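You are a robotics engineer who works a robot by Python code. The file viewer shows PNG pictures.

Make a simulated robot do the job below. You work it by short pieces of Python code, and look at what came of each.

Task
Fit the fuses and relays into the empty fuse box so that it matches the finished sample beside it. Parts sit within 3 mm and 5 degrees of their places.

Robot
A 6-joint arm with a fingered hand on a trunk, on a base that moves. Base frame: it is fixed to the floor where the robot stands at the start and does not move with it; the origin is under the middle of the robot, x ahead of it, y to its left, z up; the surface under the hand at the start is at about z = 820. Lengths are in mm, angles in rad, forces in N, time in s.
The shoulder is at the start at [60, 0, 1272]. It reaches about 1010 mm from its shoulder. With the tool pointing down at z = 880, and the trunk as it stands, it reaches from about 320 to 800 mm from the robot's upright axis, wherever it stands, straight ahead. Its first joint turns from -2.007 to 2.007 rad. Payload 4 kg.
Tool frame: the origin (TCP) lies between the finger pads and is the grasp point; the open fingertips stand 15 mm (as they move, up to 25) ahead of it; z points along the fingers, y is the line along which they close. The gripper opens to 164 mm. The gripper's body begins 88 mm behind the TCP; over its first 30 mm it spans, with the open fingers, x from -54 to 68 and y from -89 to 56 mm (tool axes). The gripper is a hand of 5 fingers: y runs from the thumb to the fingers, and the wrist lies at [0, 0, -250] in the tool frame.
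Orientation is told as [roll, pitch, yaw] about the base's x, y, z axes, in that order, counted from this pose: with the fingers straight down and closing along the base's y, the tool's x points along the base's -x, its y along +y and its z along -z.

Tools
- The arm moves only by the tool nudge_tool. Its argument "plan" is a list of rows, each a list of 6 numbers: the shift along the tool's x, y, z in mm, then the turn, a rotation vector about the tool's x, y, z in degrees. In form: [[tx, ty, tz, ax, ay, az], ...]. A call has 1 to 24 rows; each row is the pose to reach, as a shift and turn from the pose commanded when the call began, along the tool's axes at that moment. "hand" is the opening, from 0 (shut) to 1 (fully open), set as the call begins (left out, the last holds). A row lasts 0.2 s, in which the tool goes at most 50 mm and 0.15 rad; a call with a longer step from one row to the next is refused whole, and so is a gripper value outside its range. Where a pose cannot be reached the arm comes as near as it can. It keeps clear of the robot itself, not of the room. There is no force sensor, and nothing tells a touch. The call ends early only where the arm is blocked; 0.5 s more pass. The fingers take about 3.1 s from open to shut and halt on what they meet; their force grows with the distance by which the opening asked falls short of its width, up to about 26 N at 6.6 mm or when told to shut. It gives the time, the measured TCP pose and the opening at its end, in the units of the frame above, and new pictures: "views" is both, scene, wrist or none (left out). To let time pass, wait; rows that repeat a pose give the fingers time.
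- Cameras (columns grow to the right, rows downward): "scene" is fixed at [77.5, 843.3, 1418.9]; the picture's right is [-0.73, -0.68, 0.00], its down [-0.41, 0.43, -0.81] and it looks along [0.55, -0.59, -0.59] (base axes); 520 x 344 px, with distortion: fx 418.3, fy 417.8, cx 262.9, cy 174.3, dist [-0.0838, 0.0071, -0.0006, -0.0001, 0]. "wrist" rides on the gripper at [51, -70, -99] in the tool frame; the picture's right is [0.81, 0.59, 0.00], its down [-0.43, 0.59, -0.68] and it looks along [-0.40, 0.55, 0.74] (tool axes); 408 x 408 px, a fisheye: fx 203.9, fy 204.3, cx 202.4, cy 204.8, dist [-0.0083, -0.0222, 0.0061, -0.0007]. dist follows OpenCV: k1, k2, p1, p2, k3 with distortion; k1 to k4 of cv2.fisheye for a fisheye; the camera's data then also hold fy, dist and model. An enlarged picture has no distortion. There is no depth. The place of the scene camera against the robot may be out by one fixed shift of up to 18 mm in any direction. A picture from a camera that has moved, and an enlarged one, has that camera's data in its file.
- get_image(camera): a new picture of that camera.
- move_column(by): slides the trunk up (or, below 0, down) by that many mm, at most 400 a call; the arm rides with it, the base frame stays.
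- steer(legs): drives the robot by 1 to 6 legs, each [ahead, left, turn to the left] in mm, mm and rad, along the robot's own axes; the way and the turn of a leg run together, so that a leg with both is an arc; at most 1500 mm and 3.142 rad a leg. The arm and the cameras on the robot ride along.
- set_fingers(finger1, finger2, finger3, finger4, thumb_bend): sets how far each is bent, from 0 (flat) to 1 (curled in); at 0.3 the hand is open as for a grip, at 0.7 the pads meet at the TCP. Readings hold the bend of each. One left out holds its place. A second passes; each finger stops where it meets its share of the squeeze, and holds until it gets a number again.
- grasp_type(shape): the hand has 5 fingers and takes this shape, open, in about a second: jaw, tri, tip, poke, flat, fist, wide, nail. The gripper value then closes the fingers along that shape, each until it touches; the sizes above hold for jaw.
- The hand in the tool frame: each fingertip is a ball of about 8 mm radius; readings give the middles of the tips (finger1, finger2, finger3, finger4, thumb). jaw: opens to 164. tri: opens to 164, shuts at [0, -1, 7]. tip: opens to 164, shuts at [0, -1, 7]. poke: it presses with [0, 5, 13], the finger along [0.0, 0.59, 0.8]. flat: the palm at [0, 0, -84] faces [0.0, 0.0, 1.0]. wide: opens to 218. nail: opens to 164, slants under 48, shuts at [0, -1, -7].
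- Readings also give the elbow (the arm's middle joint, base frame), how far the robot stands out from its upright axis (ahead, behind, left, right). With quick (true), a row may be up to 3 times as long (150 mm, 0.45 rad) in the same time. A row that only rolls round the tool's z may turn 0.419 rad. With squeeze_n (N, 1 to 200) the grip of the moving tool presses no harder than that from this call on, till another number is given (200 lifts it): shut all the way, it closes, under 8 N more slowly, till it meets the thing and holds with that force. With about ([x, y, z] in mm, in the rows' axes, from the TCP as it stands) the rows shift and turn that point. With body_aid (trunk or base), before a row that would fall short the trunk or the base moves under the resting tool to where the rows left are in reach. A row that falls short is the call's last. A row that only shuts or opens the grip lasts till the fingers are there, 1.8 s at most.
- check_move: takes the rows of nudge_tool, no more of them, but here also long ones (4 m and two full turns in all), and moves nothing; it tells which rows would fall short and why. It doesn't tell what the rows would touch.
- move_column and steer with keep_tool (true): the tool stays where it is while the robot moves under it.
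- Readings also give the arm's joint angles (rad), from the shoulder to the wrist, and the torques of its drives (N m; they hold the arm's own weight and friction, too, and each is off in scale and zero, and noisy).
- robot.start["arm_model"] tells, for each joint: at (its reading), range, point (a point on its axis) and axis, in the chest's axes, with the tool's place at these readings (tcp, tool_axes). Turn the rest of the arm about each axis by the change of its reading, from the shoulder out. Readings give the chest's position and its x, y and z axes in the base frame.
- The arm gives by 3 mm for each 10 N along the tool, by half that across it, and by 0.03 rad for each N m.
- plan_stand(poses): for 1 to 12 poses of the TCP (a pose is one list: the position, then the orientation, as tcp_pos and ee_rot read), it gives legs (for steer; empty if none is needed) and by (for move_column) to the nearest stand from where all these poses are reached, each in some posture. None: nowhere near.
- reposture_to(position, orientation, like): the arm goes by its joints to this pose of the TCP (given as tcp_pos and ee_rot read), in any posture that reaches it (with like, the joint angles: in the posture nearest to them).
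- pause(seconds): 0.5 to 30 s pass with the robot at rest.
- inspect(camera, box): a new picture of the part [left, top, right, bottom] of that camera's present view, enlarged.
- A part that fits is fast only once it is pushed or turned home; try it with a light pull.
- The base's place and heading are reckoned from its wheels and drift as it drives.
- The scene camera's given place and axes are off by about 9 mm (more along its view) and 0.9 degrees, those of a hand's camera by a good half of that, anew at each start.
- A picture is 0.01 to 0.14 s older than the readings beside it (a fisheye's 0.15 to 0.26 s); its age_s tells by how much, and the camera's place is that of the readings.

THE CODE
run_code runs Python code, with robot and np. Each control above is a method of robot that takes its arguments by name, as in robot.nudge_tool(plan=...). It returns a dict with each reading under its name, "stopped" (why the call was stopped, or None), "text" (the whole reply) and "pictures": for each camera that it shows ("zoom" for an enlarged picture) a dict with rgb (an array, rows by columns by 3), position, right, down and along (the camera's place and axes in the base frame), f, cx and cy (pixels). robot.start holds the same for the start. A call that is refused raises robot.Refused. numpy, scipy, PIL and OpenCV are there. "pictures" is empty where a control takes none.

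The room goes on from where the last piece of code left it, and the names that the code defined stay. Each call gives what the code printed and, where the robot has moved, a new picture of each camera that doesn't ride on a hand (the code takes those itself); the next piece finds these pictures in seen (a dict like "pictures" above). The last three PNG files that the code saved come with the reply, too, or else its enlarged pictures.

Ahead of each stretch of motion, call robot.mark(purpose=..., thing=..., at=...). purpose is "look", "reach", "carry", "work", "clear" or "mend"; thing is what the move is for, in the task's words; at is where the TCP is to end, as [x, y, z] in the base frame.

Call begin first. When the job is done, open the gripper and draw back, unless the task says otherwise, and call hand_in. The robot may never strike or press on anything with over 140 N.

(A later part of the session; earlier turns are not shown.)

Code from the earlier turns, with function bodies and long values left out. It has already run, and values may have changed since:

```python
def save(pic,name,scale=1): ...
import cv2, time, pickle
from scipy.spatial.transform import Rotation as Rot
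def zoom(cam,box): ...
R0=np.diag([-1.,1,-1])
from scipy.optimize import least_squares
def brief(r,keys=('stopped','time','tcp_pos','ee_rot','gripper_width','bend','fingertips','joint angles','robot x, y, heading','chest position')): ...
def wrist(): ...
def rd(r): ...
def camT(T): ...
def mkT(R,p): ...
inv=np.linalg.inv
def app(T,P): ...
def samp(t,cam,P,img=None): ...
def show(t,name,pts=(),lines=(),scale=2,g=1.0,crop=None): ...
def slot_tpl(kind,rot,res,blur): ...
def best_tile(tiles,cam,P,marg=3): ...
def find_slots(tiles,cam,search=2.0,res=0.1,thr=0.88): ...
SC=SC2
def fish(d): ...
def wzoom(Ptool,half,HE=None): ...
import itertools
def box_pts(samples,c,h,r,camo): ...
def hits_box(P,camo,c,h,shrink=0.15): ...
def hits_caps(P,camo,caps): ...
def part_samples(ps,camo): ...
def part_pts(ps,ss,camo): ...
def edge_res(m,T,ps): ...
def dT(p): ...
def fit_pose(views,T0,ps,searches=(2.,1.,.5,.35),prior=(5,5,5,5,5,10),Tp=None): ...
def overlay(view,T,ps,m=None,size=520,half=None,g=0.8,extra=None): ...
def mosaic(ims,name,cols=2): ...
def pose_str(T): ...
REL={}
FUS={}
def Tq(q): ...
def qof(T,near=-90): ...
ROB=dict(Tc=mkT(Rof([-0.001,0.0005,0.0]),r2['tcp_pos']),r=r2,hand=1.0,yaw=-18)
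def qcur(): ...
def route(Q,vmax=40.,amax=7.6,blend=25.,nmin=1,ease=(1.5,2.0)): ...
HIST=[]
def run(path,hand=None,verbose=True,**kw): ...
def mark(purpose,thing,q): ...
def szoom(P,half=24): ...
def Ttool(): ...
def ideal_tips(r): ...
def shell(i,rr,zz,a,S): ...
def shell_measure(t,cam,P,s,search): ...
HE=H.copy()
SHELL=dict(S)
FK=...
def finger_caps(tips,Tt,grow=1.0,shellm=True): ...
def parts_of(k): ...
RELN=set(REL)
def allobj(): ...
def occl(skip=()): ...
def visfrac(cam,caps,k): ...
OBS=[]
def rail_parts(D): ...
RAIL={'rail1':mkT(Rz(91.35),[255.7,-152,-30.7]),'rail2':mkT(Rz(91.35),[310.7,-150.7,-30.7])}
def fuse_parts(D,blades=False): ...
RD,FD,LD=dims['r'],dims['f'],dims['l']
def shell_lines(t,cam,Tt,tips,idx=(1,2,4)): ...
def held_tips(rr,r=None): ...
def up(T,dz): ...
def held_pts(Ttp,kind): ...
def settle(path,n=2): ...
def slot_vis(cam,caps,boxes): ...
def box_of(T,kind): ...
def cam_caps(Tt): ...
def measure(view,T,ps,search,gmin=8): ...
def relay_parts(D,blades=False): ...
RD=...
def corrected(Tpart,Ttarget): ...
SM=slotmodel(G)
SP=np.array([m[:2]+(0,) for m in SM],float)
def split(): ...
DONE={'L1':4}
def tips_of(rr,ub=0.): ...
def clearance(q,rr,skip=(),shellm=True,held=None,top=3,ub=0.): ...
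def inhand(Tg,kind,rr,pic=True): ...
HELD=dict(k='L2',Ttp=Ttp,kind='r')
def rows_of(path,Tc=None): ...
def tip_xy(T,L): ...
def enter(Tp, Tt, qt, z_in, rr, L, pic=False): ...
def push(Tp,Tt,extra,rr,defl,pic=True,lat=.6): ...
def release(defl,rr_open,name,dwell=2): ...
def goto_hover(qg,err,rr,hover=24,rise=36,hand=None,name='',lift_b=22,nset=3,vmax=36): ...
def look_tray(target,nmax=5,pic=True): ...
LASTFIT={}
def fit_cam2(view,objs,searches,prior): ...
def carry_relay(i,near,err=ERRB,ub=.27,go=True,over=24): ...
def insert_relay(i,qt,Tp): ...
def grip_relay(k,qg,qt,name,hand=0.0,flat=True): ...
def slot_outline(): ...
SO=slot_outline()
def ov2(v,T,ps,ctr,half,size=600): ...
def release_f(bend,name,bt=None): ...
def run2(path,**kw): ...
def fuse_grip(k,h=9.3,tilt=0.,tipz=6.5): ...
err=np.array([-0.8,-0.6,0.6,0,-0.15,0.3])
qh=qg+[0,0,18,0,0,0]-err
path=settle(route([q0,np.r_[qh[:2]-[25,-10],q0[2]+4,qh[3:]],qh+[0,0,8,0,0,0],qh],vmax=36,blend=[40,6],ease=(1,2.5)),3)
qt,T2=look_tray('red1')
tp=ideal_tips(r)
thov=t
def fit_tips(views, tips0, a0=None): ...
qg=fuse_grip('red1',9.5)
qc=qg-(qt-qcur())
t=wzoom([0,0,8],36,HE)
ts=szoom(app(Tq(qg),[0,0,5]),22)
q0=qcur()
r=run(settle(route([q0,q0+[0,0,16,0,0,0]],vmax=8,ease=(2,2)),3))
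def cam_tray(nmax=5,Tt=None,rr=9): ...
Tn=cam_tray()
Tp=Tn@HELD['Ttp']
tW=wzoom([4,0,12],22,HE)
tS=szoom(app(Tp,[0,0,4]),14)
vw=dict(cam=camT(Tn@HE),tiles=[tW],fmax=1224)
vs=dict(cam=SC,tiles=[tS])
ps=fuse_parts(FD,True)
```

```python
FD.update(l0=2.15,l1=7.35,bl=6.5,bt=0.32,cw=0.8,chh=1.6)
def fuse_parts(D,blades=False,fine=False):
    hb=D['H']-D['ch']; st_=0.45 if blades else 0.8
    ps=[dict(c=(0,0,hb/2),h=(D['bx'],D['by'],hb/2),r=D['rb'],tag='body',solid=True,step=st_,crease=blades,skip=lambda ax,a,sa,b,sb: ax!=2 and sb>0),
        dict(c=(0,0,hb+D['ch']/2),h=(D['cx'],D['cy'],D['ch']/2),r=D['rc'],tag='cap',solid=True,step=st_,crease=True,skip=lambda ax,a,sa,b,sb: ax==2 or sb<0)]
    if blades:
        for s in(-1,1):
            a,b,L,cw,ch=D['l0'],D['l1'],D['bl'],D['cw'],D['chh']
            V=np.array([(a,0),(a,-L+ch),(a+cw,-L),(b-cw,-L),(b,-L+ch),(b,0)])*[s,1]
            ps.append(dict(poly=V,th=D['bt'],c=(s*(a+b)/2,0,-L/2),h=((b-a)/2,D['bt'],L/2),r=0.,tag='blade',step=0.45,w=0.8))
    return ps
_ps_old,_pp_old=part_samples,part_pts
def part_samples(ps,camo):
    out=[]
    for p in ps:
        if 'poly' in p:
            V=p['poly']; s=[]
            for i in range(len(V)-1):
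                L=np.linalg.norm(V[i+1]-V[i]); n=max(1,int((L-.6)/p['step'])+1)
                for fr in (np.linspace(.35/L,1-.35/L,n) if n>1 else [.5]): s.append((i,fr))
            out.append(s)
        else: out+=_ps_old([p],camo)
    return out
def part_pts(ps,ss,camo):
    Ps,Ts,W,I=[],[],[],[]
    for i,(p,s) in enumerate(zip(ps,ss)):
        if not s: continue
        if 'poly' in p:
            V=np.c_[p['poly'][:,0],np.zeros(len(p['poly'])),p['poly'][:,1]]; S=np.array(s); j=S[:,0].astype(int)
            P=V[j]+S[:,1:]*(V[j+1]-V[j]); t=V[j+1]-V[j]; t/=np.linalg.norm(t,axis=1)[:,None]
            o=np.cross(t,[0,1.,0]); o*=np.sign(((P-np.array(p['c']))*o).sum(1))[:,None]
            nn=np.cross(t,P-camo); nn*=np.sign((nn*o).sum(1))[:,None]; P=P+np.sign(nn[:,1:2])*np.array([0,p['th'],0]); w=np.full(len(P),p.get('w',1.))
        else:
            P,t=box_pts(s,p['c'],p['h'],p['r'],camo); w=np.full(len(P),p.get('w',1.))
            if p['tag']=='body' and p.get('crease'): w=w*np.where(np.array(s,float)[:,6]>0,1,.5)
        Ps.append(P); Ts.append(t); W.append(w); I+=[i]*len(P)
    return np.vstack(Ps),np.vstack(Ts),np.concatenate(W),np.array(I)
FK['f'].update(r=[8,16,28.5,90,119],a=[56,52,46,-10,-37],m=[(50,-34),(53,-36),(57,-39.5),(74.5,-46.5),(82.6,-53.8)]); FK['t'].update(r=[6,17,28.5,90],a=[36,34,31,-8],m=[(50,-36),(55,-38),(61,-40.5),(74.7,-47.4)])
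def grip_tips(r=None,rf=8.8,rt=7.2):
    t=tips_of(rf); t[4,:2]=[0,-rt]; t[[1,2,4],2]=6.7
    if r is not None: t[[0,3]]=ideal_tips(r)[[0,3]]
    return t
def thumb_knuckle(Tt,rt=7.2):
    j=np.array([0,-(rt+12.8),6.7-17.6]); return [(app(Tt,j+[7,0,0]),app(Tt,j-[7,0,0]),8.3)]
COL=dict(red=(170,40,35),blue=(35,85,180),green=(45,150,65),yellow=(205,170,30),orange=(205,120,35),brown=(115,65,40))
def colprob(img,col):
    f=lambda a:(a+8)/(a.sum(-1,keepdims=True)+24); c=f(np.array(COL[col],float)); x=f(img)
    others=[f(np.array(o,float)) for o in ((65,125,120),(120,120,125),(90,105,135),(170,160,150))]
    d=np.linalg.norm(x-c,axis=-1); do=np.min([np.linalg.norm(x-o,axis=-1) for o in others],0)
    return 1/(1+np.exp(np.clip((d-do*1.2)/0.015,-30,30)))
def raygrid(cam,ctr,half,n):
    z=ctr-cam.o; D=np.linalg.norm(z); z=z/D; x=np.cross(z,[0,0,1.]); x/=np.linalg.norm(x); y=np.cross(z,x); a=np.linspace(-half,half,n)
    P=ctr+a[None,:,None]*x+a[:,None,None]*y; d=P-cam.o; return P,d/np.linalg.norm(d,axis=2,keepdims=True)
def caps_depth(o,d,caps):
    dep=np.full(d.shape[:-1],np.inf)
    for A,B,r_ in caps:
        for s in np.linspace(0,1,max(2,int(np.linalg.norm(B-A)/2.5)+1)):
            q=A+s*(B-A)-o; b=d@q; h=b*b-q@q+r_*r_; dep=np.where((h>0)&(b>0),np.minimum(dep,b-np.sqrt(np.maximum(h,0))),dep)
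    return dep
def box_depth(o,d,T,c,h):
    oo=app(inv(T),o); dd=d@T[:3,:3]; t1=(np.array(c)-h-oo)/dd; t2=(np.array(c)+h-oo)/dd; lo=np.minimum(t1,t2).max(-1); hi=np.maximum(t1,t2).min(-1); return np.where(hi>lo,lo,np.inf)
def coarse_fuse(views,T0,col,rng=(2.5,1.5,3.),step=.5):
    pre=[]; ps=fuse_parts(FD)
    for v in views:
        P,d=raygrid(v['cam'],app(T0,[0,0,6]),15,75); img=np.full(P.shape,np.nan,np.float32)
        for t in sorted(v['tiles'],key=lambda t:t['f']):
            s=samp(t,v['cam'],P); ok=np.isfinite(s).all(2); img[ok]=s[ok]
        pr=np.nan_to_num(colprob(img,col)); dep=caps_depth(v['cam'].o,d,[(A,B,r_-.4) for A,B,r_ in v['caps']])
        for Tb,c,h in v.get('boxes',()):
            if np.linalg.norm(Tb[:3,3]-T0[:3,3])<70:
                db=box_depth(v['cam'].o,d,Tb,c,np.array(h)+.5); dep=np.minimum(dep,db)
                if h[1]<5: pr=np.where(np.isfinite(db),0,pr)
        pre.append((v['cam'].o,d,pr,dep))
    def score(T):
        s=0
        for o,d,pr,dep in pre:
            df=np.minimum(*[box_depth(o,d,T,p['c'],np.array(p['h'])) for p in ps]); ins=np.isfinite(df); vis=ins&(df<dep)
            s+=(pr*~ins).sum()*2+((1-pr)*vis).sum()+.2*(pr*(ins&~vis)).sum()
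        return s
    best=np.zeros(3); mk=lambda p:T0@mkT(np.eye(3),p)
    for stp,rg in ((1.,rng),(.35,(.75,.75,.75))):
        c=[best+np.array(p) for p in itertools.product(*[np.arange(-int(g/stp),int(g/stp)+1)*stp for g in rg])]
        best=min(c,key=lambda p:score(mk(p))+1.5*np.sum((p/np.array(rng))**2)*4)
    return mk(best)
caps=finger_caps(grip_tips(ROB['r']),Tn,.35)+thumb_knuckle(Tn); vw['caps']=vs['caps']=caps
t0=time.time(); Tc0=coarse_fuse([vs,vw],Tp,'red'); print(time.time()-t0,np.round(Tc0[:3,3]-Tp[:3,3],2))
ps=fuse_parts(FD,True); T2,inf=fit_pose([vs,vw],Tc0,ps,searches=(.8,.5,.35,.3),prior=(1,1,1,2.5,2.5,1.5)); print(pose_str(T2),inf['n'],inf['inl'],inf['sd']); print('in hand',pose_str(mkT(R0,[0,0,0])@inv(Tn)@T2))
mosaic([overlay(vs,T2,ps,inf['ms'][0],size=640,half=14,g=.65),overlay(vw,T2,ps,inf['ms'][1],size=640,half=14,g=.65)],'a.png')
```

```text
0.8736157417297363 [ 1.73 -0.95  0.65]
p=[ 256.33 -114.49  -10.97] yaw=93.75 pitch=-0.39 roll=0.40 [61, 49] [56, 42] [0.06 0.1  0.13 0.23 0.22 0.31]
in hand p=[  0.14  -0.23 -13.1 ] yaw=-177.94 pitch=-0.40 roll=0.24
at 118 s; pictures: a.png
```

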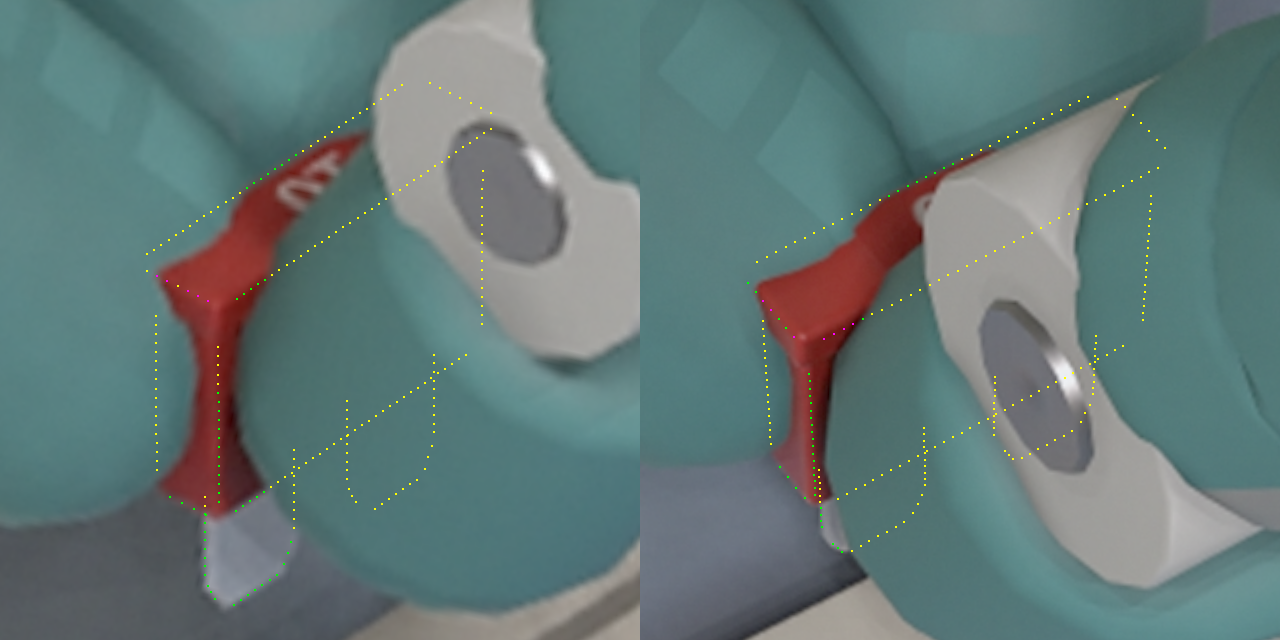

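```python
HELD['Ttp']=inv(Tn)@T2; LIFTFIT=dict(vs=vs,vw=vw,Tn=Tn)
def fslot(row,i): return mkT(np.eye(3),[(-48,-80)[row],(3-i)*28,0])
def carry_fuse(row,i,err,go=True,zb=8.8):
    Ttp=HELD['Ttp']; q0=qcur(); qh=qof(up(fslot(row,i),zb)@inv(Ttp),-180)-err
    a=q0.copy(); a[2]=max(q0[2]+14,14); a[3]-=2
    if a[0]>290: a[0]-=14
    f=(q0[0]-75)/(q0[0]-qh[0]); m=q0+(qh-q0)*f; m[2]=57; b=np.r_[qh[:2],57,qh[3:]]
    path=settle(route([q0,a,m,b,qh],vmax=42,amax=8.3,blend=[8,60,22],ease=(1.5,2.8)),4)
    dense=np.vstack([path[j]+(path[j+1]-path[j])*s for j in range(len(path)-4) for s in(0,.5)])
    cl=[clearance(q+err,9,held=held_pts(Ttp,'f'),top=1,ub=.04)[0] for q in dense]; print(len(path),sorted([c for c in cl[1:] if c[1]!='box'])[:3],'seated',clearance(qh+err-[0,0,zb+.25,0,0,0],9,ub=.04))
    assert min(c[0] for c in cl[1:] if c[1]!='box')>2.5
    if not go: return
    mark('carry',HELD['name'],qh-[0,0,zb,0,0,0]); r=run2(path); print(r['bend'])
    ROB['err']=.4*(qof(Ttool(),ROB['yaw'])-qcur())+.6*err
def look_fuse(pic=True,ntile=5,prior=(.5,.4,.7,1.2,1.2,.8),coarse=False,verbose=True):
    r=ROB['r']; Tt=Tq(qcur()+ROB['err']); cam=camT(Tt@HE); tips=grip_tips(r); caps=finger_caps(tips,Tt,.7)
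    Tp=Tt@HELD['Ttp']; boxes=occl()+[box_of(Tp,'f')]
    d=(SP-cam.o)@cam.R; ang=np.degrees(np.arccos(d[:,2]/np.linalg.norm(d,axis=1))); vis=slot_vis(cam,caps,boxes)&(ang<48)&(d[:,1]/d[:,2]<.6)
    tiles=[wzoom([4,0,13],30,HE)]
    def covered(): return np.array([best_tile(tiles,cam,SP[k]+np.array([[6,4,0],[-6,-4,0],[6,-4,0],[-6,4,0]])) is not None for k in range(len(SP))])
    fp=fish(d)
    for _ in range(ntile):
        rem=np.where(vis&~covered())[0]
        if len(rem)==0: break
        best=None
        for k in rem:
            nb=rem[np.abs(fp[rem]-fp[k]).max(1)<38]; c=(fp[nb].min(0)+fp[nb].max(0))/2; sc=(np.abs(fp[rem]-c).max(1)<31).sum()/np.linalg.norm(d[k])
            if best is None or sc>best[0]: best=(sc,c)
        c=best[1]; tiles.append(zoom('wrist',[c[0]-42,c[1]-42,c[0]+42,c[1]+42]))
    sc=sorted([(-(lambda f,d:f/d if f>0.4 and d<220 else 0)(*visfrac(cam,caps,k)),k) for k in DONE]); use=[k for s,k in sc if s<0][:4]
    for k in use:
        c=app(allobj()[k],[0,0,14 if k in RELN else 6]); tiles.append(wzoom(app(inv(Tt),c),max(30,204*(23 if k in RELN else 14)/np.linalg.norm(c-cam.o)),HE))
    c2=cam; ob=[]
    for s in(2.5,.8):
        ob=[o for o in find_slots(tiles,c2,search=s) if vis[o[0]] or o[2]>.95]
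        c2=fit_cam3(dict(cam=c2,tiles=tiles,fmax=1224,caps=caps),cam,[(allobj()[k],parts_of(k)) for k in use],ob,(2.,1.) if s>1 else (.5,),(.2,1.3))
    Tn=c2.T()@inv(HE); caps=finger_caps(tips,Tn,.35)+thumb_knuckle(Tn); Tp=Tn@HELD['Ttp']
    st_=[szoom(app(Tp,[0,0,4]),22)]
    obs_=find_slots(st_,SC,search=.8); sh=np.sum([SC.n(SP[o[0]])-o[1] for o in obs_],0)/(len(obs_)+1) if len(obs_)>1 else np.zeros(2)
    SCl=SC.moved(np.r_[-sh[1],sh[0],0,0,0,0])
    vw=dict(cam=c2,tiles=tiles,fmax=1224,caps=caps,boxes=occl(),zmin=0.1); vs=dict(cam=SCl,tiles=st_,caps=caps+cam_caps(Tn),boxes=occl(),zmin=0.1)
    ps=fuse_parts(FD,True); T0=coarse_fuse([vs,vw],Tp,HELD['k'][:-1],rng=(1.5,1.,2.5)) if coarse else Tp
    T2,inf=fit_pose([vs,vw],T0,ps,searches=(.7,.5,.35,.3),prior=prior,Tp=Tp)
    q=qof(Tn,ROB['yaw']); ROB['err']=q-qcur()
    if verbose:
        print('slots',len(ob),use,LASTFIT['s'],'scene slots',len(obs_),np.round(sh*750,2),'| true-cmd',np.round(q-qcur(),2))
        print('part',pose_str(T2),inf['n'],inf['inl'],inf['sd']); print('in hand',pose_str(mkT(R0,[0,0,0])@inv(Tn)@T2),' tips',np.round(app(T2,[[4.75,0,-6.5],[-4.75,0,-6.5]]),2).tolist())
    OBS.append(dict(kind='box',cam=c2,r=r,Tc=ROB['Tc'].copy(),vw=vw,vs=vs,ob=ob,T=T2,inf=inf,k=HELD['k'],Tn=Tn))
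    if pic:
        ex=[(p,0) for p in SO if np.linalg.norm(p[:2]-T2[:2,3])<20]
        mosaic([overlay(vs,T2,ps,inf['ms'][0],size=600,half=16,g=.65,extra=ex),overlay(vw,T2,ps,inf['ms'][1],size=600,half=16,g=.65,extra=ex)],'a.png')
    return q,T2
def fit_cam3(view,cam0,objs,ob,searches,prior):
    cam=view['cam']; allb=[(T,box_of(T,'r' if k in RELN else 'f')) for k,T in allobj().items()]
    kk=[o[0] for o in ob]; nn=np.array([o[1] for o in ob]).reshape(-1,2); wg=((SP[kk]-cam.o)@cam.R[:,2])/np.array([np.hypot(.03,.15*o[3]) for o in ob])
    for s in (((None,) if len(ob)>=3 else ())+tuple(searches)):
        ms=[measure(dict(view,cam=cam,boxes=[b for T2,b in allb if T2 is not T]),T,ps,s if len(ob)<3 else min(s,.8)) for T,ps in objs] if s else []
        def f(p):
            c=camT(cam.T()@dT(p)); e=np.concatenate([edge_res(dict(m,cam=c),T,ps) for m,(T,ps) in zip(ms,objs)]+[np.zeros(0)]); k=2+4*(s or 0)
            Et=inv(cam0.T()@inv(HE))@c.T()@inv(HE); es=((c.n(SP[kk])-nn)*wg[:,None]).ravel() if ob else np.zeros(0)
            return np.r_[np.sign(e)*k*np.sqrt(np.log1p((e/k)**2))/7,np.sign(es)*np.sqrt(2*4*(np.sqrt(1+es**2/4)-1)),Et[:3,3]/prior[1],Rot.from_matrix(Et[:3,:3]).as_rotvec(degrees=True)/prior[0]]
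        so=least_squares(f,np.zeros(6),x_scale=0.1); cam=camT(cam.T()@dT(so.x))
    LASTFIT['s']=['%d/%d'%((abs(edge_res(dict(m,cam=cam),T,ps))<2.5).sum(),m['ok'].sum()) for m,(T,ps) in zip(ms,objs)]+(['slot rms %.2f'%np.std(((cam.n(SP[kk])-nn)*wg[:,None]))] if ob else [])
    return cam
# measured poses of the seated relays, from the scene camera
SBn=[zoom('scene',b) for b in ([178,262,238,302],[195,235,255,275],[215,200,275,240],[205,222,265,262])]
for k,i in DONE.items():
    T,inf=fit_pose([dict(cam=SC,tiles=SBn,boxes=occl((k,)))],REL[k],relay_parts(RD),searches=(.8,.5,.35),prior=(.3,.3,.15,.3,.3,.5)); print(k,i,pose_str(T),inf['n'],inf['inl']); REL[k]=T
carry_fuse(0,0,np.array([-1.9,-0.7,0.7,0.2,0.3,0.45]),go=False)
```

```text
L1 4 p=[  0.06 -57.07  -0.37] yaw=0.11 pitch=0.01 roll=-0.03 [129] [129]
L2 2 p=[ 0.   18.98 -0.36] yaw=0.31 pitch=-0.00 roll=-0.05 [131] [129]
F1 5 p=[  0.1  -94.92  -0.24] yaw=0.30 pitch=-0.14 roll=0.01 [127] [125]
M2 0 p=[ 3.000e-02  9.499e+01 -2.700e-01] yaw=0.11 pitch=0.13 roll=0.40 [144] [119]
F2 1 p=[ 0.08 57.01 -0.31] yaw=-0.13 pitch=-0.34 roll=0.03 [132] [123]
M1 3 p=[  0.09 -18.82  -0.35] yaw=0.13 pitch=-0.25 roll=0.23 [130] [126]
19 [(13.4, 'F2'), (13.4, 'F2'), (13.4, 'F2')] seated [(-4.7, 'box'), (5.2, 'F2'), (13.4, 'L2')]
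at 118 s; pictures: 467_zoom.png, 468_zoom.png, 469_zoom.png
```

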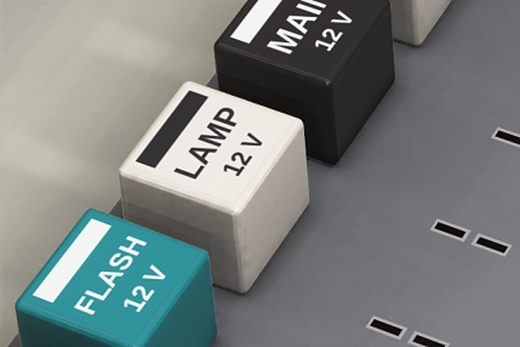

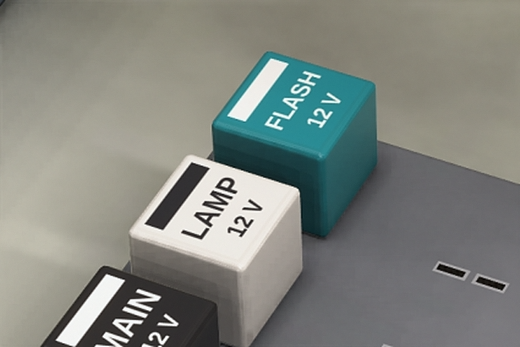

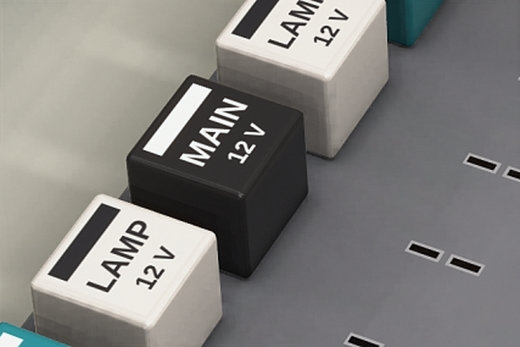

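```python
carry_fuse(0,0,np.array([-1.9,-0.7,0.7,0.2,0.3,0.45]))
qt,Tp=look_fuse()
```

```text
19 [(13.4, 'F2'), (13.4, 'F2'), (13.4, 'F2')] seated [(-4.7, 'box'), (5.2, 'F2'), (13.4, 'L2')]
t=122.2 rows=19 cmd [-4.5880e+01  8.4520e+01  2.1200e+01 -1.8226e+02 -5.4000e-01 -5.0000e-02] read-cmd [-1.57 -0.56  0.21 -0.2  -0.09  0.24] w 101.5
[0.01, 0.7, 0.7, 0.01, 0.71]
slots 6 ['M2', 'F2'] ['109/149', '66/119', 'slot rms 0.10'] scene slots 2 [0.02 0.01] | true-cmd [-1.32 -1.1  -0.01 -0.11 -0.04  0.27]
part p=[-47.16  84.08   8.13] yaw=2.36 pitch=-2.40 roll=0.34 [52, 44] [37, 28] [0.04 0.05 0.08 0.24 0.27 0.3 ]
in hand p=[ -0.06  -0.79 -13.06] yaw=-175.29 pitch=-2.64 roll=0.92  tips [[-42.15, 84.33, 1.84], [-51.63, 83.94, 1.44]]
at 122 s; pictures: scene, a.png
```

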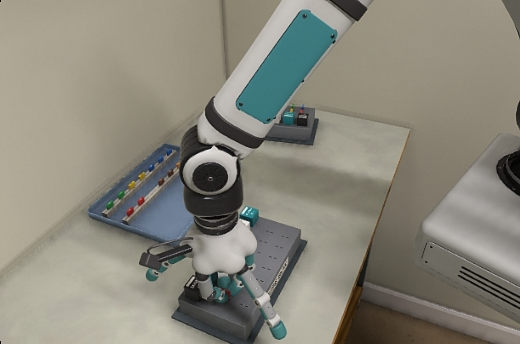

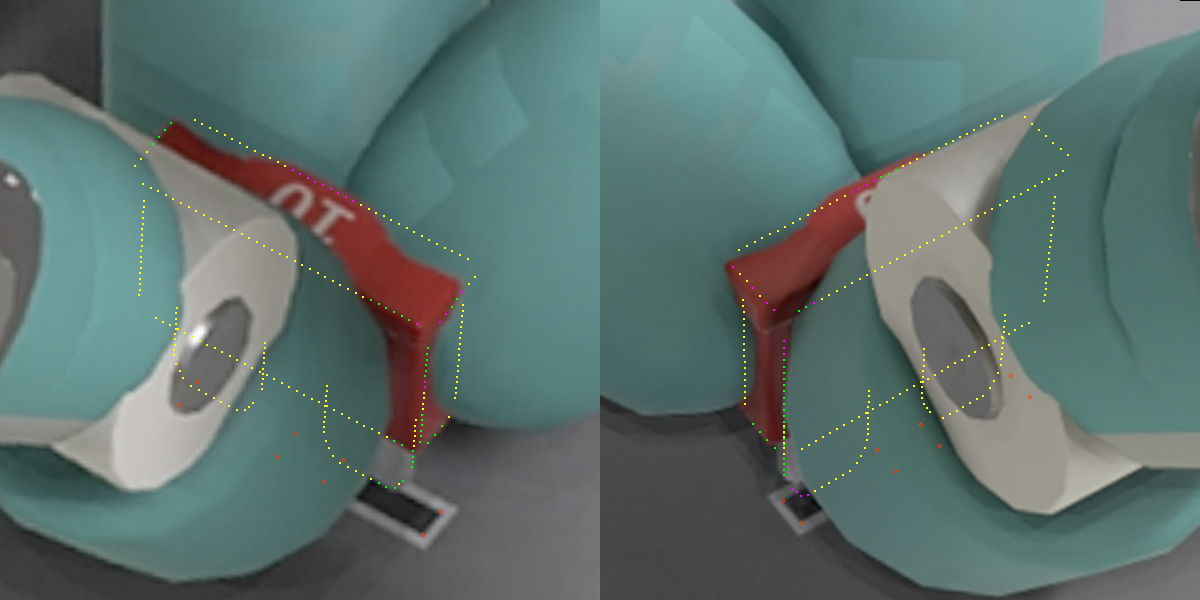

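```python
o=OBS[-1]; save(wrist(),'b.png',2)
TtpL=HELD['Ttp']; ps=fuse_parts(FD,True)
vwL=dict(LIFTFIT['vw']); TL=LIFTFIT['Tn']@TtpL; TB=o['Tn']@TtpL
ims=[overlay(vwL,TL,ps,size=450,half=13,g=.65),overlay(o['vw'],TB,ps,size=450,half=13,g=.65),overlay(o['vs'],TB,ps,size=450,half=13,g=.65)]
for k in('M2','F2'):
    m=measure(dict(o['vw'],boxes=occl((k,))),REL[k],relay_parts(RD),.6); ims.append(overlay(o['vw'],REL[k],relay_parts(RD),m,size=450))
    print(k,np.round(edge_res(m,REL[k],relay_parts(RD))*m['sg'][m['ok']],2)[::3])
mosaic(ims,'a.png',3); print([SP[x[0]][:2].tolist() for x in o['ob']])
```

```text
M2 [ 0.25  0.   -0.01 -0.03 -0.05 -0.07 -0.09  0.21  0.19  0.52  0.48  0.09
 -0.22  0.09  0.06 -0.26 -0.05 -0.03  0.22  0.12  0.14  0.11  0.12  0.1
 -0.01 -0.02 -0.03 -0.03 -0.03 -0.05  0.09  0.1   0.11 -0.15 -0.1   0.07
  0.17  0.05  0.02 -0.   -0.03 -0.02 -0.05 -0.07  0.09  0.06  0.06  0.03
  0.01 -0.01]
F2 [-0.14 -0.14 -0.13 -0.12 -0.1  -0.09 -0.07 -0.29 -0.33 -0.34 -0.33 -0.06
 -0.08 -0.13 -0.16 -0.18 -0.21 -0.21 -0.23  0.05  0.08  0.11  0.17 -0.11
  0.    0.03  0.03 -0.1  -0.11 -0.12 -0.14 -0.15 -0.16 -0.08 -0.09 -0.1
 -0.11 -0.12 -0.14 -0.15]
[[-75.25, 0.0], [-84.75, 0.0], [-75.25, -28.0], [-84.75, -28.0], [-84.75, -56.0], [-84.75, -84.0]]
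at 122 s; pictures: b.png, a.png
```

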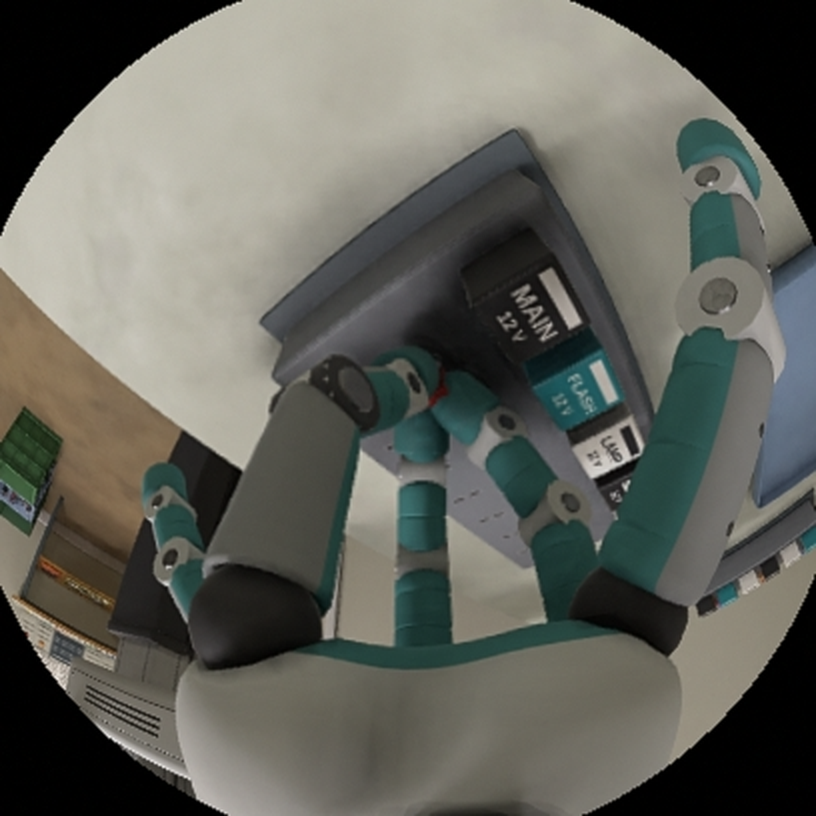

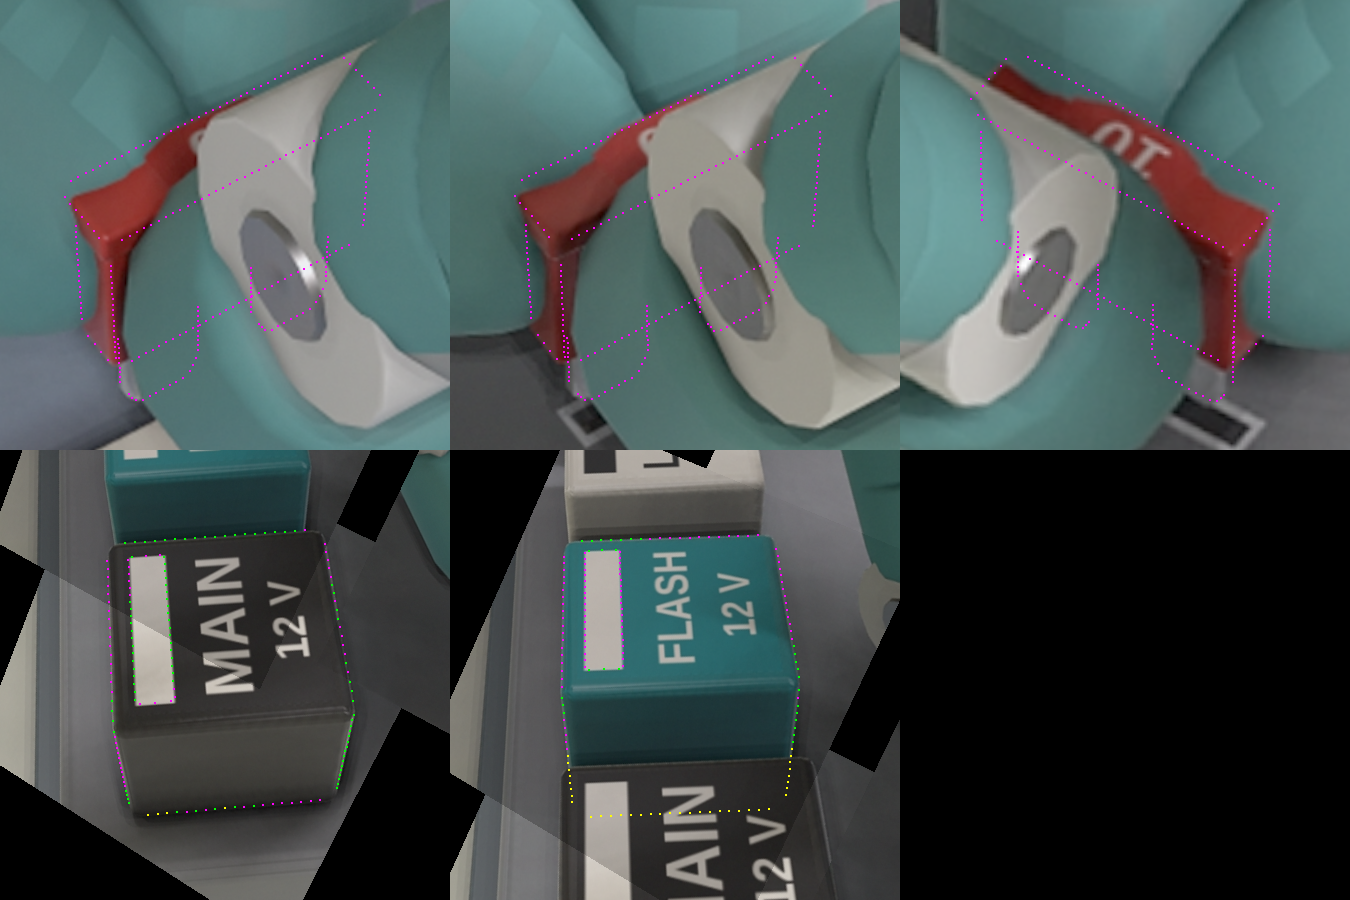

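```python
def find_slots2(tiles,cam,caps,boxes,search=.8,res=0.1,thr=0.85,near=None):
    out=[]
    for k,m in enumerate(SM):
        c=SP[k]
        if m[3]=='r' and m[4] in [i for kk,i in DONE.items() if kk in RELN]: continue
        if near is not None and np.linalg.norm(c[:2]-near[0][:2])>near[1]: continue
        t=best_tile(tiles,cam,c+np.array([[4.5,2.5,0],[-4.5,-2.5,0],[4.5,-2.5,0],[-4.5,2.5,0]])[:,[1,0,2] if m[2] else [0,1,2]])
        if t is None: continue
        mmpp=((c-cam.o)@cam.R[:,2])/min(t['f'],2500 if cam.o[2]>450 else 1224)
        if mmpp>0.6: continue
        T=slot_tpl(m[3],m[2],res,max(0.1,mmpp*0.7)); s=int(search/res); hx,hy=T.shape[0]//2,T.shape[1]//2
        X,Y=np.meshgrid(np.arange(-hx,hx+1,3)*res,np.arange(-hy,hy+1,3)*res,indexing='ij'); Pm=np.c_[X.ravel()+c[0],Y.ravel()+c[1],0*X.ravel()]
        hid=hits_caps(Pm,cam.o,caps)
        for Tb,cc,h in boxes:
            if np.linalg.norm(Tb[:2,3]-c[:2])<80: hid|=hits_box(app(inv(Tb),Pm),app(inv(Tb),cam.o),cc,h,-0.35)
        M=cv2.resize((~hid).reshape(X.shape).astype(np.float32),T.shape[::-1],interpolation=cv2.INTER_LINEAR)>.99; fr=M.mean()
        if fr<.14 or (M&(T<70)).sum()<90: continue
        X,Y=np.meshgrid(np.arange(-hx-s,hx+s+1)*res,np.arange(-hy-s,hy+s+1)*res,indexing='ij')
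        g=np.nan_to_num(samp(t,cam,np.dstack([X+c[0],Y+c[1],0*X])).mean(2),nan=100).astype(np.float32)
        cc=np.nan_to_num(cv2.matchTemplate(g,T,cv2.TM_CCOEFF_NORMED,mask=M.astype(np.float32))); i,j=np.unravel_index(cc.argmax(),cc.shape)
        if cc[i,j]<thr or i in(0,2*s) or j in(0,2*s): continue
        ci=cc[i-1,j]-2*cc[i,j]+cc[i+1,j]; cj=cc[i,j-1]-2*cc[i,j]+cc[i,j+1]
        if min(-ci,-cj)<.002: continue
        P=c+np.array([(i+.5*(cc[i-1,j]-cc[i+1,j])/ci-s)*res,(j+.5*(cc[i,j-1]-cc[i,j+1])/cj-s)*res,0]); out.append((k,cam.n(P),cc[i,j],mmpp*(1 if fr>.9 else 2),fr))
    return out
def held_boxes(Tp): return [(Tp,(0,0,6.1),(9.5,2.6,6.2)),(Tp,(0,0,-3.25),(7.4,.35,3.25))]
for nm in('vw','vs'):
    v=o[nm]; ob=find_slots2(v['tiles'],v['cam'],v['caps'],occl()+held_boxes(TB))
    print(nm,[(SP[x[0]][:2].tolist(),np.round(v['cam'].onz(x[1],0)[:2]-SP[x[0]][:2],2).tolist(),round(float(x[2]),2),round(float(x[4]),2)) for x in ob])
```

```text
vw [([-43.25, 84.0], [-0.04, -0.12], 0.87, 0.21), ([-75.25, 0.0], [0.0, 0.01], 0.99, 1.0), ([-84.75, 0.0], [0.0, -0.01], 0.99, 1.0), ([-75.25, -28.0], [-0.0, 0.01], 0.98, 1.0), ([-84.75, -28.0], [-0.01, 0.0], 0.98, 1.0), ([-84.75, -56.0], [-0.0, 0.01], 0.97, 1.0), ([-84.75, -84.0], [-0.01, 0.01], 0.96, 1.0)]
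vs [([-52.75, 84.0], [0.07, -0.0], 0.9, 0.46), ([-75.25, 84.0], [0.02, -0.0], 0.97, 1.0), ([-84.75, 84.0], [-0.0, 0.0], 0.98, 1.0)]
at 122 s; pictures: none, as the robot has not moved
```

```python
def rob(e,k): return np.sign(e)*k*np.sqrt(np.log1p((e/k)**2))
def logT(E): return np.r_[E[:3,3],Rot.from_matrix(E[:3,:3]).as_rotvec(degrees=True)]
def joint_fuse(shots,Ttp0,Tprior,sprior,searches=(.7,.5,.35,.3)):
    # shots: dict(Tn, vw, vs, ob, objs, T0 (prior tool pose), s0 (its sigmas)); one common pose in the hand
    ps=fuse_parts(FD,True); Ttp=Ttp0.copy(); allb=[(T,box_of(T,'r' if k in RELN else 'f')) for k,T in allobj().items()]
    for s in searches:
        for sh in shots:
            cam=camT(sh['Tn']@HE); caps=finger_caps(sh['tips'],sh['Tn'],.35)+thumb_knuckle(sh['Tn'],-sh['tips'][4,1]); sh['vw'].update(cam=cam,caps=caps); sh['vs']['caps']=caps+cam_caps(sh['Tn'])
            Tp=sh['Tn']@Ttp; sh['mw']=measure(sh['vw'],Tp,ps,s); sh['ms']=measure(sh['vs'],Tp,ps,s)
            if s==searches[0]: sh['mo']=[measure(dict(sh['vw'],zmin=None,caps=finger_caps(sh['tips'],sh['Tn'],1.),boxes=[b for T2,b in allb if T2 is not T]),T,p,.5) for T,p in sh['objs']]
        def f(x):
            Tq_=Ttp@dT(x[:6]); out=[logT(inv(Tprior)@Tq_)/np.array(sprior)]; k=1.5+4*s
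            for j,sh in enumerate(shots):
                Tn=sh['Tn']@dT(x[6+6*j:12+6*j]); c=camT(Tn@HE); Tp=Tn@Tq_
                out+=[rob(edge_res(dict(sh['mw'],cam=c),Tp,ps),k)/1.5,rob(edge_res(sh['ms'],Tp,ps),k)/1.5,logT(inv(sh['T0'])@Tn)/np.array(sh['s0'])]
                for m,(T,p) in zip(sh['mo'],sh['objs']): out.append(rob(edge_res(dict(m,cam=c),T,p),3)/(9 if p[0]['h'][2]>10 else 6))
                if sh['ob']:
                    kk=[o[0] for o in sh['ob']]; wg=((SP[kk]-c.o)@c.R[:,2])/np.array([np.hypot(.03,.15*o[3]) for o in sh['ob']])
                    out.append(rob(((c.n(SP[kk])-np.array([o[1] for o in sh['ob']]))*wg[:,None]).ravel(),3))
            return np.concatenate(out)
        so=least_squares(f,np.zeros(6+6*len(shots)),x_scale=.1,max_nfev=12); Ttp=Ttp@dT(so.x[:6])
        for j,sh in enumerate(shots): sh['Tn']=sh['Tn']@dT(so.x[6+6*j:12+6*j])
    for sh in shots:
        c=camT(sh['Tn']@HE); sh['vw']['cam']=c; sh['mw']['cam']=c; Tp=sh['Tn']@Ttp
        sh['inl']='%d/%d %d/%d'%((abs(edge_res(sh['ms'],Tp,ps))<2).sum(),sh['ms']['ok'].sum(),(abs(edge_res(sh['mw'],Tp,ps))<2).sum(),sh['mw']['ok'].sum())
    return Ttp,np.sqrt(np.diag(np.linalg.pinv(so.jac.T@so.jac)))
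shL=dict(Tn=LIFTFIT['Tn'].copy(),vw=dict(LIFTFIT['vw']),vs=dict(LIFTFIT['vs']),ob=[],objs=[],T0=LIFTFIT['Tn'],s0=[.2,.2,.2,.06,.06,.06],tips=grip_tips(ROB['r']))
ob=find_slots2(o['vw']['tiles'],o['vw']['cam'],o['vw']['caps'],occl()+held_boxes(TB))
shB=dict(Tn=o['Tn'].copy(),vw=dict(o['vw']),vs=dict(o['vs']),ob=ob,objs=[(REL[k],relay_parts(RD)) for k in('M2','F2','L2')],T0=Tq(qcur()+[-1.7,-.7,.5,0,0,.3]),s0=[1,1,1,.25,.25,.25],tips=grip_tips(ROB['r']))
Ttp,sd=joint_fuse([shL,shB],TtpL,TtpL,[1,1,1,2.5,2.5,2.5]); Tp=shB['Tn']@Ttp
print('in hand',pose_str(mkT(R0,[0,0,0])@Ttp),np.round(sd,2),shL['inl'],shB['inl']); print('part',pose_str(Tp),np.round(app(Tp,[[4.75,0,-6.5],[-4.75,0,-6.5]]),2).tolist(),np.round(qof(shB['Tn'],-180)-qcur(),2),np.round(logT(inv(shL['T0'])@shL['Tn']),2))
def show_shots(shots,Ttp,name='a.png',size=560,half=15):
    ims=[]; ps=fuse_parts(FD,True)
    for sh in shots:
        T=sh['Tn']@Ttp; ex=[(p,0) for p in SO if np.linalg.norm(p[:2]-T[:2,3])<20]
        ims+=[overlay(sh['vs'],T,ps,sh['ms'],size=size,half=half,g=.65,extra=ex),overlay(sh['vw'],T,ps,sh['mw'],size=size,half=half,g=.65,extra=ex)]
    mosaic(ims,name)
show_shots([shL,shB],Ttp)
```

```text
in hand p=[  0.06  -0.51 -12.89] yaw=-178.99 pitch=-0.05 roll=1.09 [0.04 0.08 0.09 0.17 0.14 0.24 0.13 0.12 0.12 0.06 0.06 0.06 0.03 0.08
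 0.1  0.03 0.07 0.02] 56/62 43/47 48/50 27/35
part p=[-47.31  83.87   8.21] yaw=-1.36 pitch=0.06 roll=0.43 [[-42.56, 83.81, 1.71], [-52.06, 84.03, 1.72]] [-1.36 -1.01 -0.1  -0.1  -0.12  0.18] [ 0.05  0.01  0.07 -0.03  0.   -0.  ]
at 122 s; pictures: a.png
```

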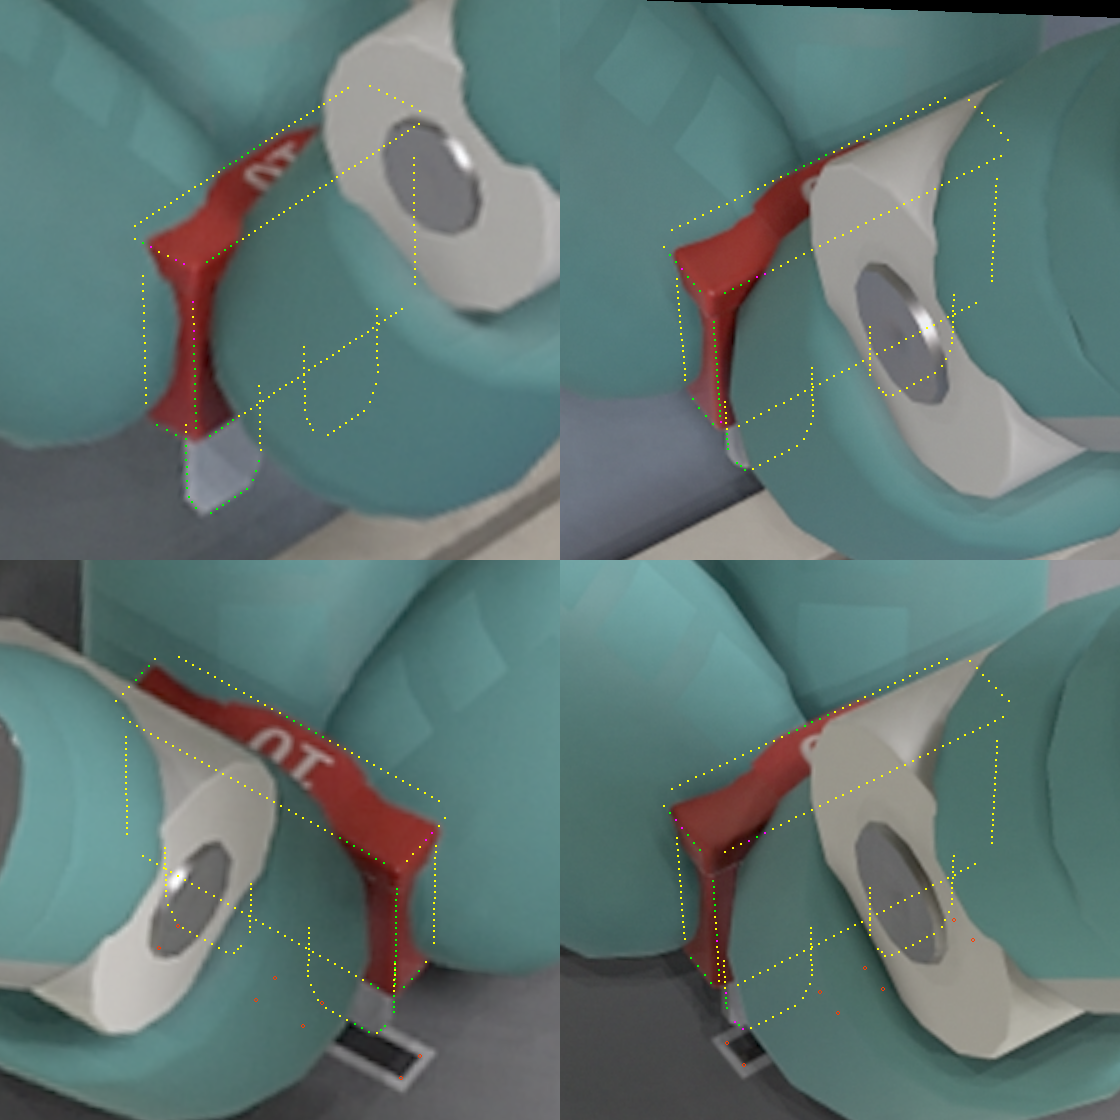

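```python
def shot_box(ntile=5,nset=None):
    r=ROB['r']; Tt=Tq(qcur()+ROB['err']); cam=camT(Tt@HE); tips=grip_tips(r); caps=finger_caps(tips,Tt,.7)
    Tp=Tt@HELD['Ttp']; boxes=occl()+held_boxes(Tp)
    d=(SP-cam.o)@cam.R; ang=np.degrees(np.arccos(d[:,2]/np.linalg.norm(d,axis=1))); vis=slot_vis(cam,caps,boxes)&(ang<48)&(d[:,1]/d[:,2]<.6)
    tiles=[wzoom([4,0,15],30,HE)]
    def covered(): return np.array([best_tile(tiles,cam,SP[k]+np.array([[6,4,0],[-6,-4,0],[6,-4,0],[-6,4,0]])) is not None for k in range(len(SP))])
    fp=fish(d)
    for _ in range(ntile):
        rem=np.where(vis&~covered())[0]
        if len(rem)==0: break
        best=None
        for k in rem:
            nb=rem[np.abs(fp[rem]-fp[k]).max(1)<38]; c=(fp[nb].min(0)+fp[nb].max(0))/2; sc=(np.abs(fp[rem]-c).max(1)<31).sum()/np.linalg.norm(d[k])
            if best is None or sc>best[0]: best=(sc,c)
        c=best[1]; tiles.append(zoom('wrist',[c[0]-42,c[1]-42,c[0]+42,c[1]+42]))
    sc=sorted([(-(lambda f,d:f/d if f>0.4 and d<220 else 0)(*visfrac(cam,caps,k)),k) for k in DONE]); use=[k for s,k in sc if s<0][:5]
    for k in use:
        c=app(allobj()[k],[0,0,14 if k in RELN else 6]); tiles.append(wzoom(app(inv(Tt),c),max(30,204*(23 if k in RELN else 14)/np.linalg.norm(c-cam.o)),HE))
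    objs=[(allobj()[k],parts_of(k)) for k in use]; c2=cam
    ob=[o for o in find_slots(tiles,c2,search=2.5) if vis[o[0]]]
    c2=fit_cam3(dict(cam=c2,tiles=tiles,fmax=1224,caps=caps),cam,objs,ob,(2.,1.,.6),(.25,1.5)); Tn=c2.T()@inv(HE)
    caps=finger_caps(tips,Tn,.5); boxes=occl()+held_boxes(Tn@HELD['Ttp']); ob=find_slots2(tiles,c2,caps,boxes)
    c2=fit_cam3(dict(cam=c2,tiles=tiles,fmax=1224,caps=caps),cam,objs,ob,(.5,),(.25,1.5)); Tn=c2.T()@inv(HE)
    st_=[szoom(app(Tn@HELD['Ttp'],[0,0,4]),22)]
    obs_=find_slots2(st_,SC,caps+cam_caps(Tn),boxes); sh=np.sum([SC.n(SP[o[0]])-o[1] for o in obs_],0)/(len(obs_)+1) if len(obs_)>0 else np.zeros(2)
    print('  slots',len(ob),use,LASTFIT['s'],'scene slots',len(obs_),np.round(sh*750,2))
    return dict(Tn=Tn,vw=dict(cam=c2,tiles=tiles,fmax=1224,boxes=occl(),zmin=.1),vs=dict(cam=SC.moved(np.r_[-sh[1],sh[0],0,0,0,0]),tiles=st_,boxes=occl(),zmin=.1),ob=ob,objs=objs,T0=Tt,s0=[1.2,1.2,1.5,.25,.25,.25],tips=tips)
def report(sh,Ttp,sd):
    Tp=sh['Tn']@Ttp; ROB['err']=qof(sh['Tn'],ROB['yaw'])-qcur()
    print('  in hand',pose_str(mkT(R0,[0,0,0])@Ttp),np.round(sd[:6],2),sh['inl']); print('  part',pose_str(Tp),'tips',np.round(app(Tp,[[4.75,0,-6.5],[-4.75,0,-6.5]]),2).tolist(),'true-cmd',np.round(ROB['err'],2)); return Tp
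def look_in(sprior=(.3,.3,.7,1.5,1.,1.),searches=(1.,.6,.35,.3),pic=True):
    sh=shot_box(); Ttp,sd=joint_fuse([sh],HELD['Ttp'],HELD['Ttp'],sprior,searches); Tp=report(sh,Ttp,sd); HELD['Ttp']=Ttp; HELD['sh']=sh
    if pic: show_shots([sh],Ttp)
    return Tp
HELD['Ttp']=Ttp; Tp=report(shB,Ttp,sd); ROB['e0']=ROB['err'][2]
tgt=fslot(0,0); q1=corrected(Tp,up(tgt,7.7)); d=4.3
r=run(settle([q1,q1-[0,0,d*.15,0,0,0],q1-[0,0,d*.6,0,0,0],q1-[0,0,d,0,0,0]],3))
Tp=look_in()
```

```text
in hand p=[  0.06  -0.51 -12.89] yaw=-178.99 pitch=-0.05 roll=1.09 [0.04 0.08 0.09 0.17 0.14 0.24] 48/50 27/35
  part p=[-47.31  83.87   8.21] yaw=-1.36 pitch=0.06 roll=0.43 tips [[-42.56, 83.81, 1.71], [-52.06, 84.03, 1.72]] true-cmd [-1.36 -1.01 -0.1  -0.1  -0.12  0.18]
t=123.7 rows=7 cmd [-4.660e+01  8.478e+01  1.639e+01 -1.809e+02 -9.700e-01 -1.200e-01] read-cmd [-1.83  0.03  2.03 -0.01 -0.19  0.25] w 101.5
  slots 1 ['M2', 'F2'] ['94/152', '75/118', 'slot rms 0.43'] scene slots 2 [0.02 0.07]
  in hand p=[ 1.000e-02 -3.100e-01 -1.291e+01] yaw=179.91 pitch=0.04 roll=1.80 [0.05 0.09 0.11 0.29 0.22 0.36] 38/46 32/41
  part p=[-48.75  83.83   5.24] yaw=-1.03 pitch=0.10 roll=0.72 tips [[-44.01, 83.83, -1.27], [-53.51, 84.0, -1.25]] true-cmd [-2.13 -1.02  1.77 -0.04 -0.11  0.2 ]
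at 124 s; pictures: scene, a.png
```

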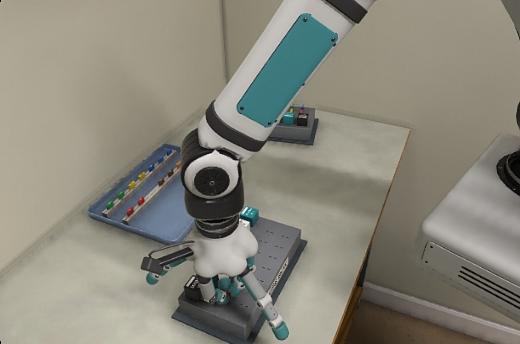

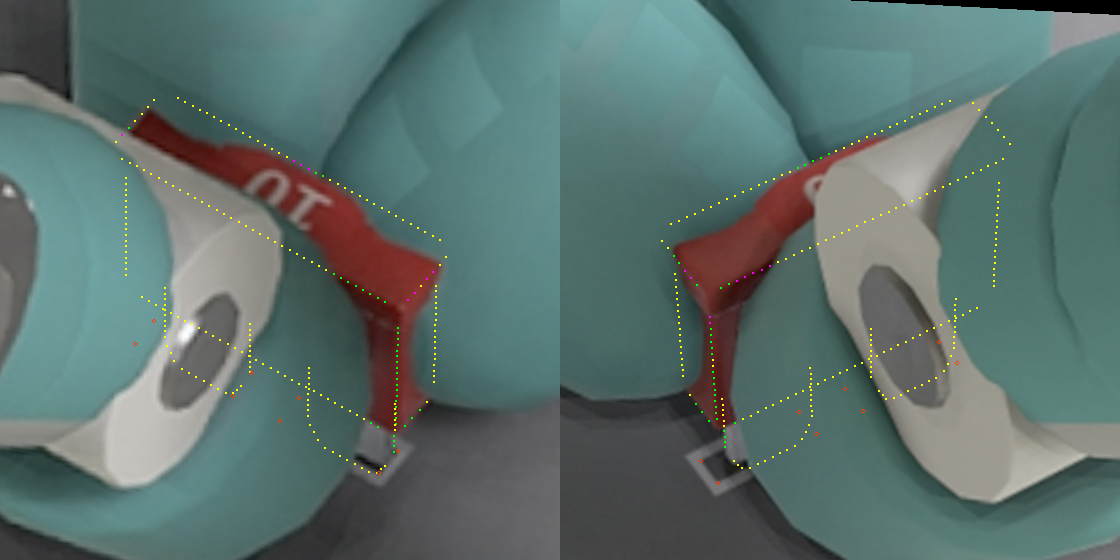

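```python
def shot_box():
    r=ROB['r']; Tt=Tq(qcur()+ROB['err']); cam=camT(Tt@HE); tips=grip_tips(r); caps=finger_caps(tips,Tt,.7)
    tiles=[wzoom([4,0,15],30,HE),zoom('wrist',[215,212,285,282]),zoom('wrist',[165,190,225,250]),zoom('wrist',[185,120,275,210])]
    sc=sorted([(-(lambda f,d:f/d if f>0.3 and d<220 else 0)(*visfrac(cam,caps,k)),k) for k in DONE]); use=[k for s,k in sc if s<0][:6]
    for k in use:
        c=app(allobj()[k],[0,0,14 if k in RELN else 6]); tiles.append(wzoom(app(inv(Tt),c),max(30,204*(23 if k in RELN else 14)/np.linalg.norm(c-cam.o)),HE))
    objs=[(allobj()[k],parts_of(k)) for k in use]; c2=cam
    ob=[o for o in find_slots(tiles,c2,search=2.5,thr=.93)]
    c2=fit_cam3(dict(cam=c2,tiles=tiles,fmax=1224,caps=caps),cam,objs,ob,(2.,1.,.6),(.25,1.5)); Tn=c2.T()@inv(HE)
    caps=finger_caps(tips,Tn,.5); Tp=Tn@HELD['Ttp']; boxes=occl()+held_boxes(Tp); ob=find_slots(tiles,c2,search=.8,thr=.93)
    ob+=[o for o in find_slots2(tiles,c2,caps,boxes,near=(Tp[:3,3],45)) if o[0] not in [x[0] for x in ob]]
    c2=fit_cam3(dict(cam=c2,tiles=tiles,fmax=1224,caps=caps),cam,objs,ob,(.5,),(.25,1.5)); Tn=c2.T()@inv(HE)
    st_=[szoom(app(Tn@HELD['Ttp'],[0,0,4]),22)]
    obs_=find_slots2(st_,SC,caps+cam_caps(Tn),boxes); sh=np.sum([SC.n(SP[o[0]])-o[1] for o in obs_],0)/(len(obs_)+1) if len(obs_)>0 else np.zeros(2)
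    print('  slots',len(ob),use,LASTFIT['s'],'scene slots',len(obs_),np.round(sh*750,2))
    return dict(Tn=Tn,vw=dict(cam=c2,tiles=tiles,fmax=1224,boxes=occl(),zmin=.1),vs=dict(cam=SC.moved(np.r_[-sh[1],sh[0],0,0,0,0]),tiles=st_,boxes=occl(),zmin=.1),ob=ob,objs=objs,T0=Tt,s0=[1.2,1.2,1.5,.25,.25,.25],tips=tips)
HELD['Ttp']=Ttp
Tp=look_in(); print(ROB['r']['joint torques'],HIST[-2][2]['joint torques'])
sh=HELD['sh']; mosaic([np.array(show(t,None,scale=1.2,g=.7)) for t in sh['vw']['tiles'][:4]],'b.png')
```

```text
slots 6 ['M2', 'F2'] ['91/151', '70/118', 'slot rms 0.18'] scene slots 2 [0. 0.]
  in hand p=[  0.02  -0.26 -13.03] yaw=-179.64 pitch=-0.39 roll=1.85 [0.05 0.09 0.1  0.31 0.2  0.33] 39/41 36/44
  part p=[-48.76  83.9    5.29] yaw=-0.51 pitch=-0.38 roll=0.76 tips [[-43.97, 83.95, -1.18], [-53.47, 84.03, -1.24]] true-cmd [-2.14 -0.89  1.94  0.03 -0.13  0.14]
[1.95, -23.92, -0.49, -8.12, 0.23, 0.07, -0.1] [1.63, -26.41, -0.65, -9.55, 0.16, 0.09, -0.08]
at 124 s; pictures: a.png, b.png
```

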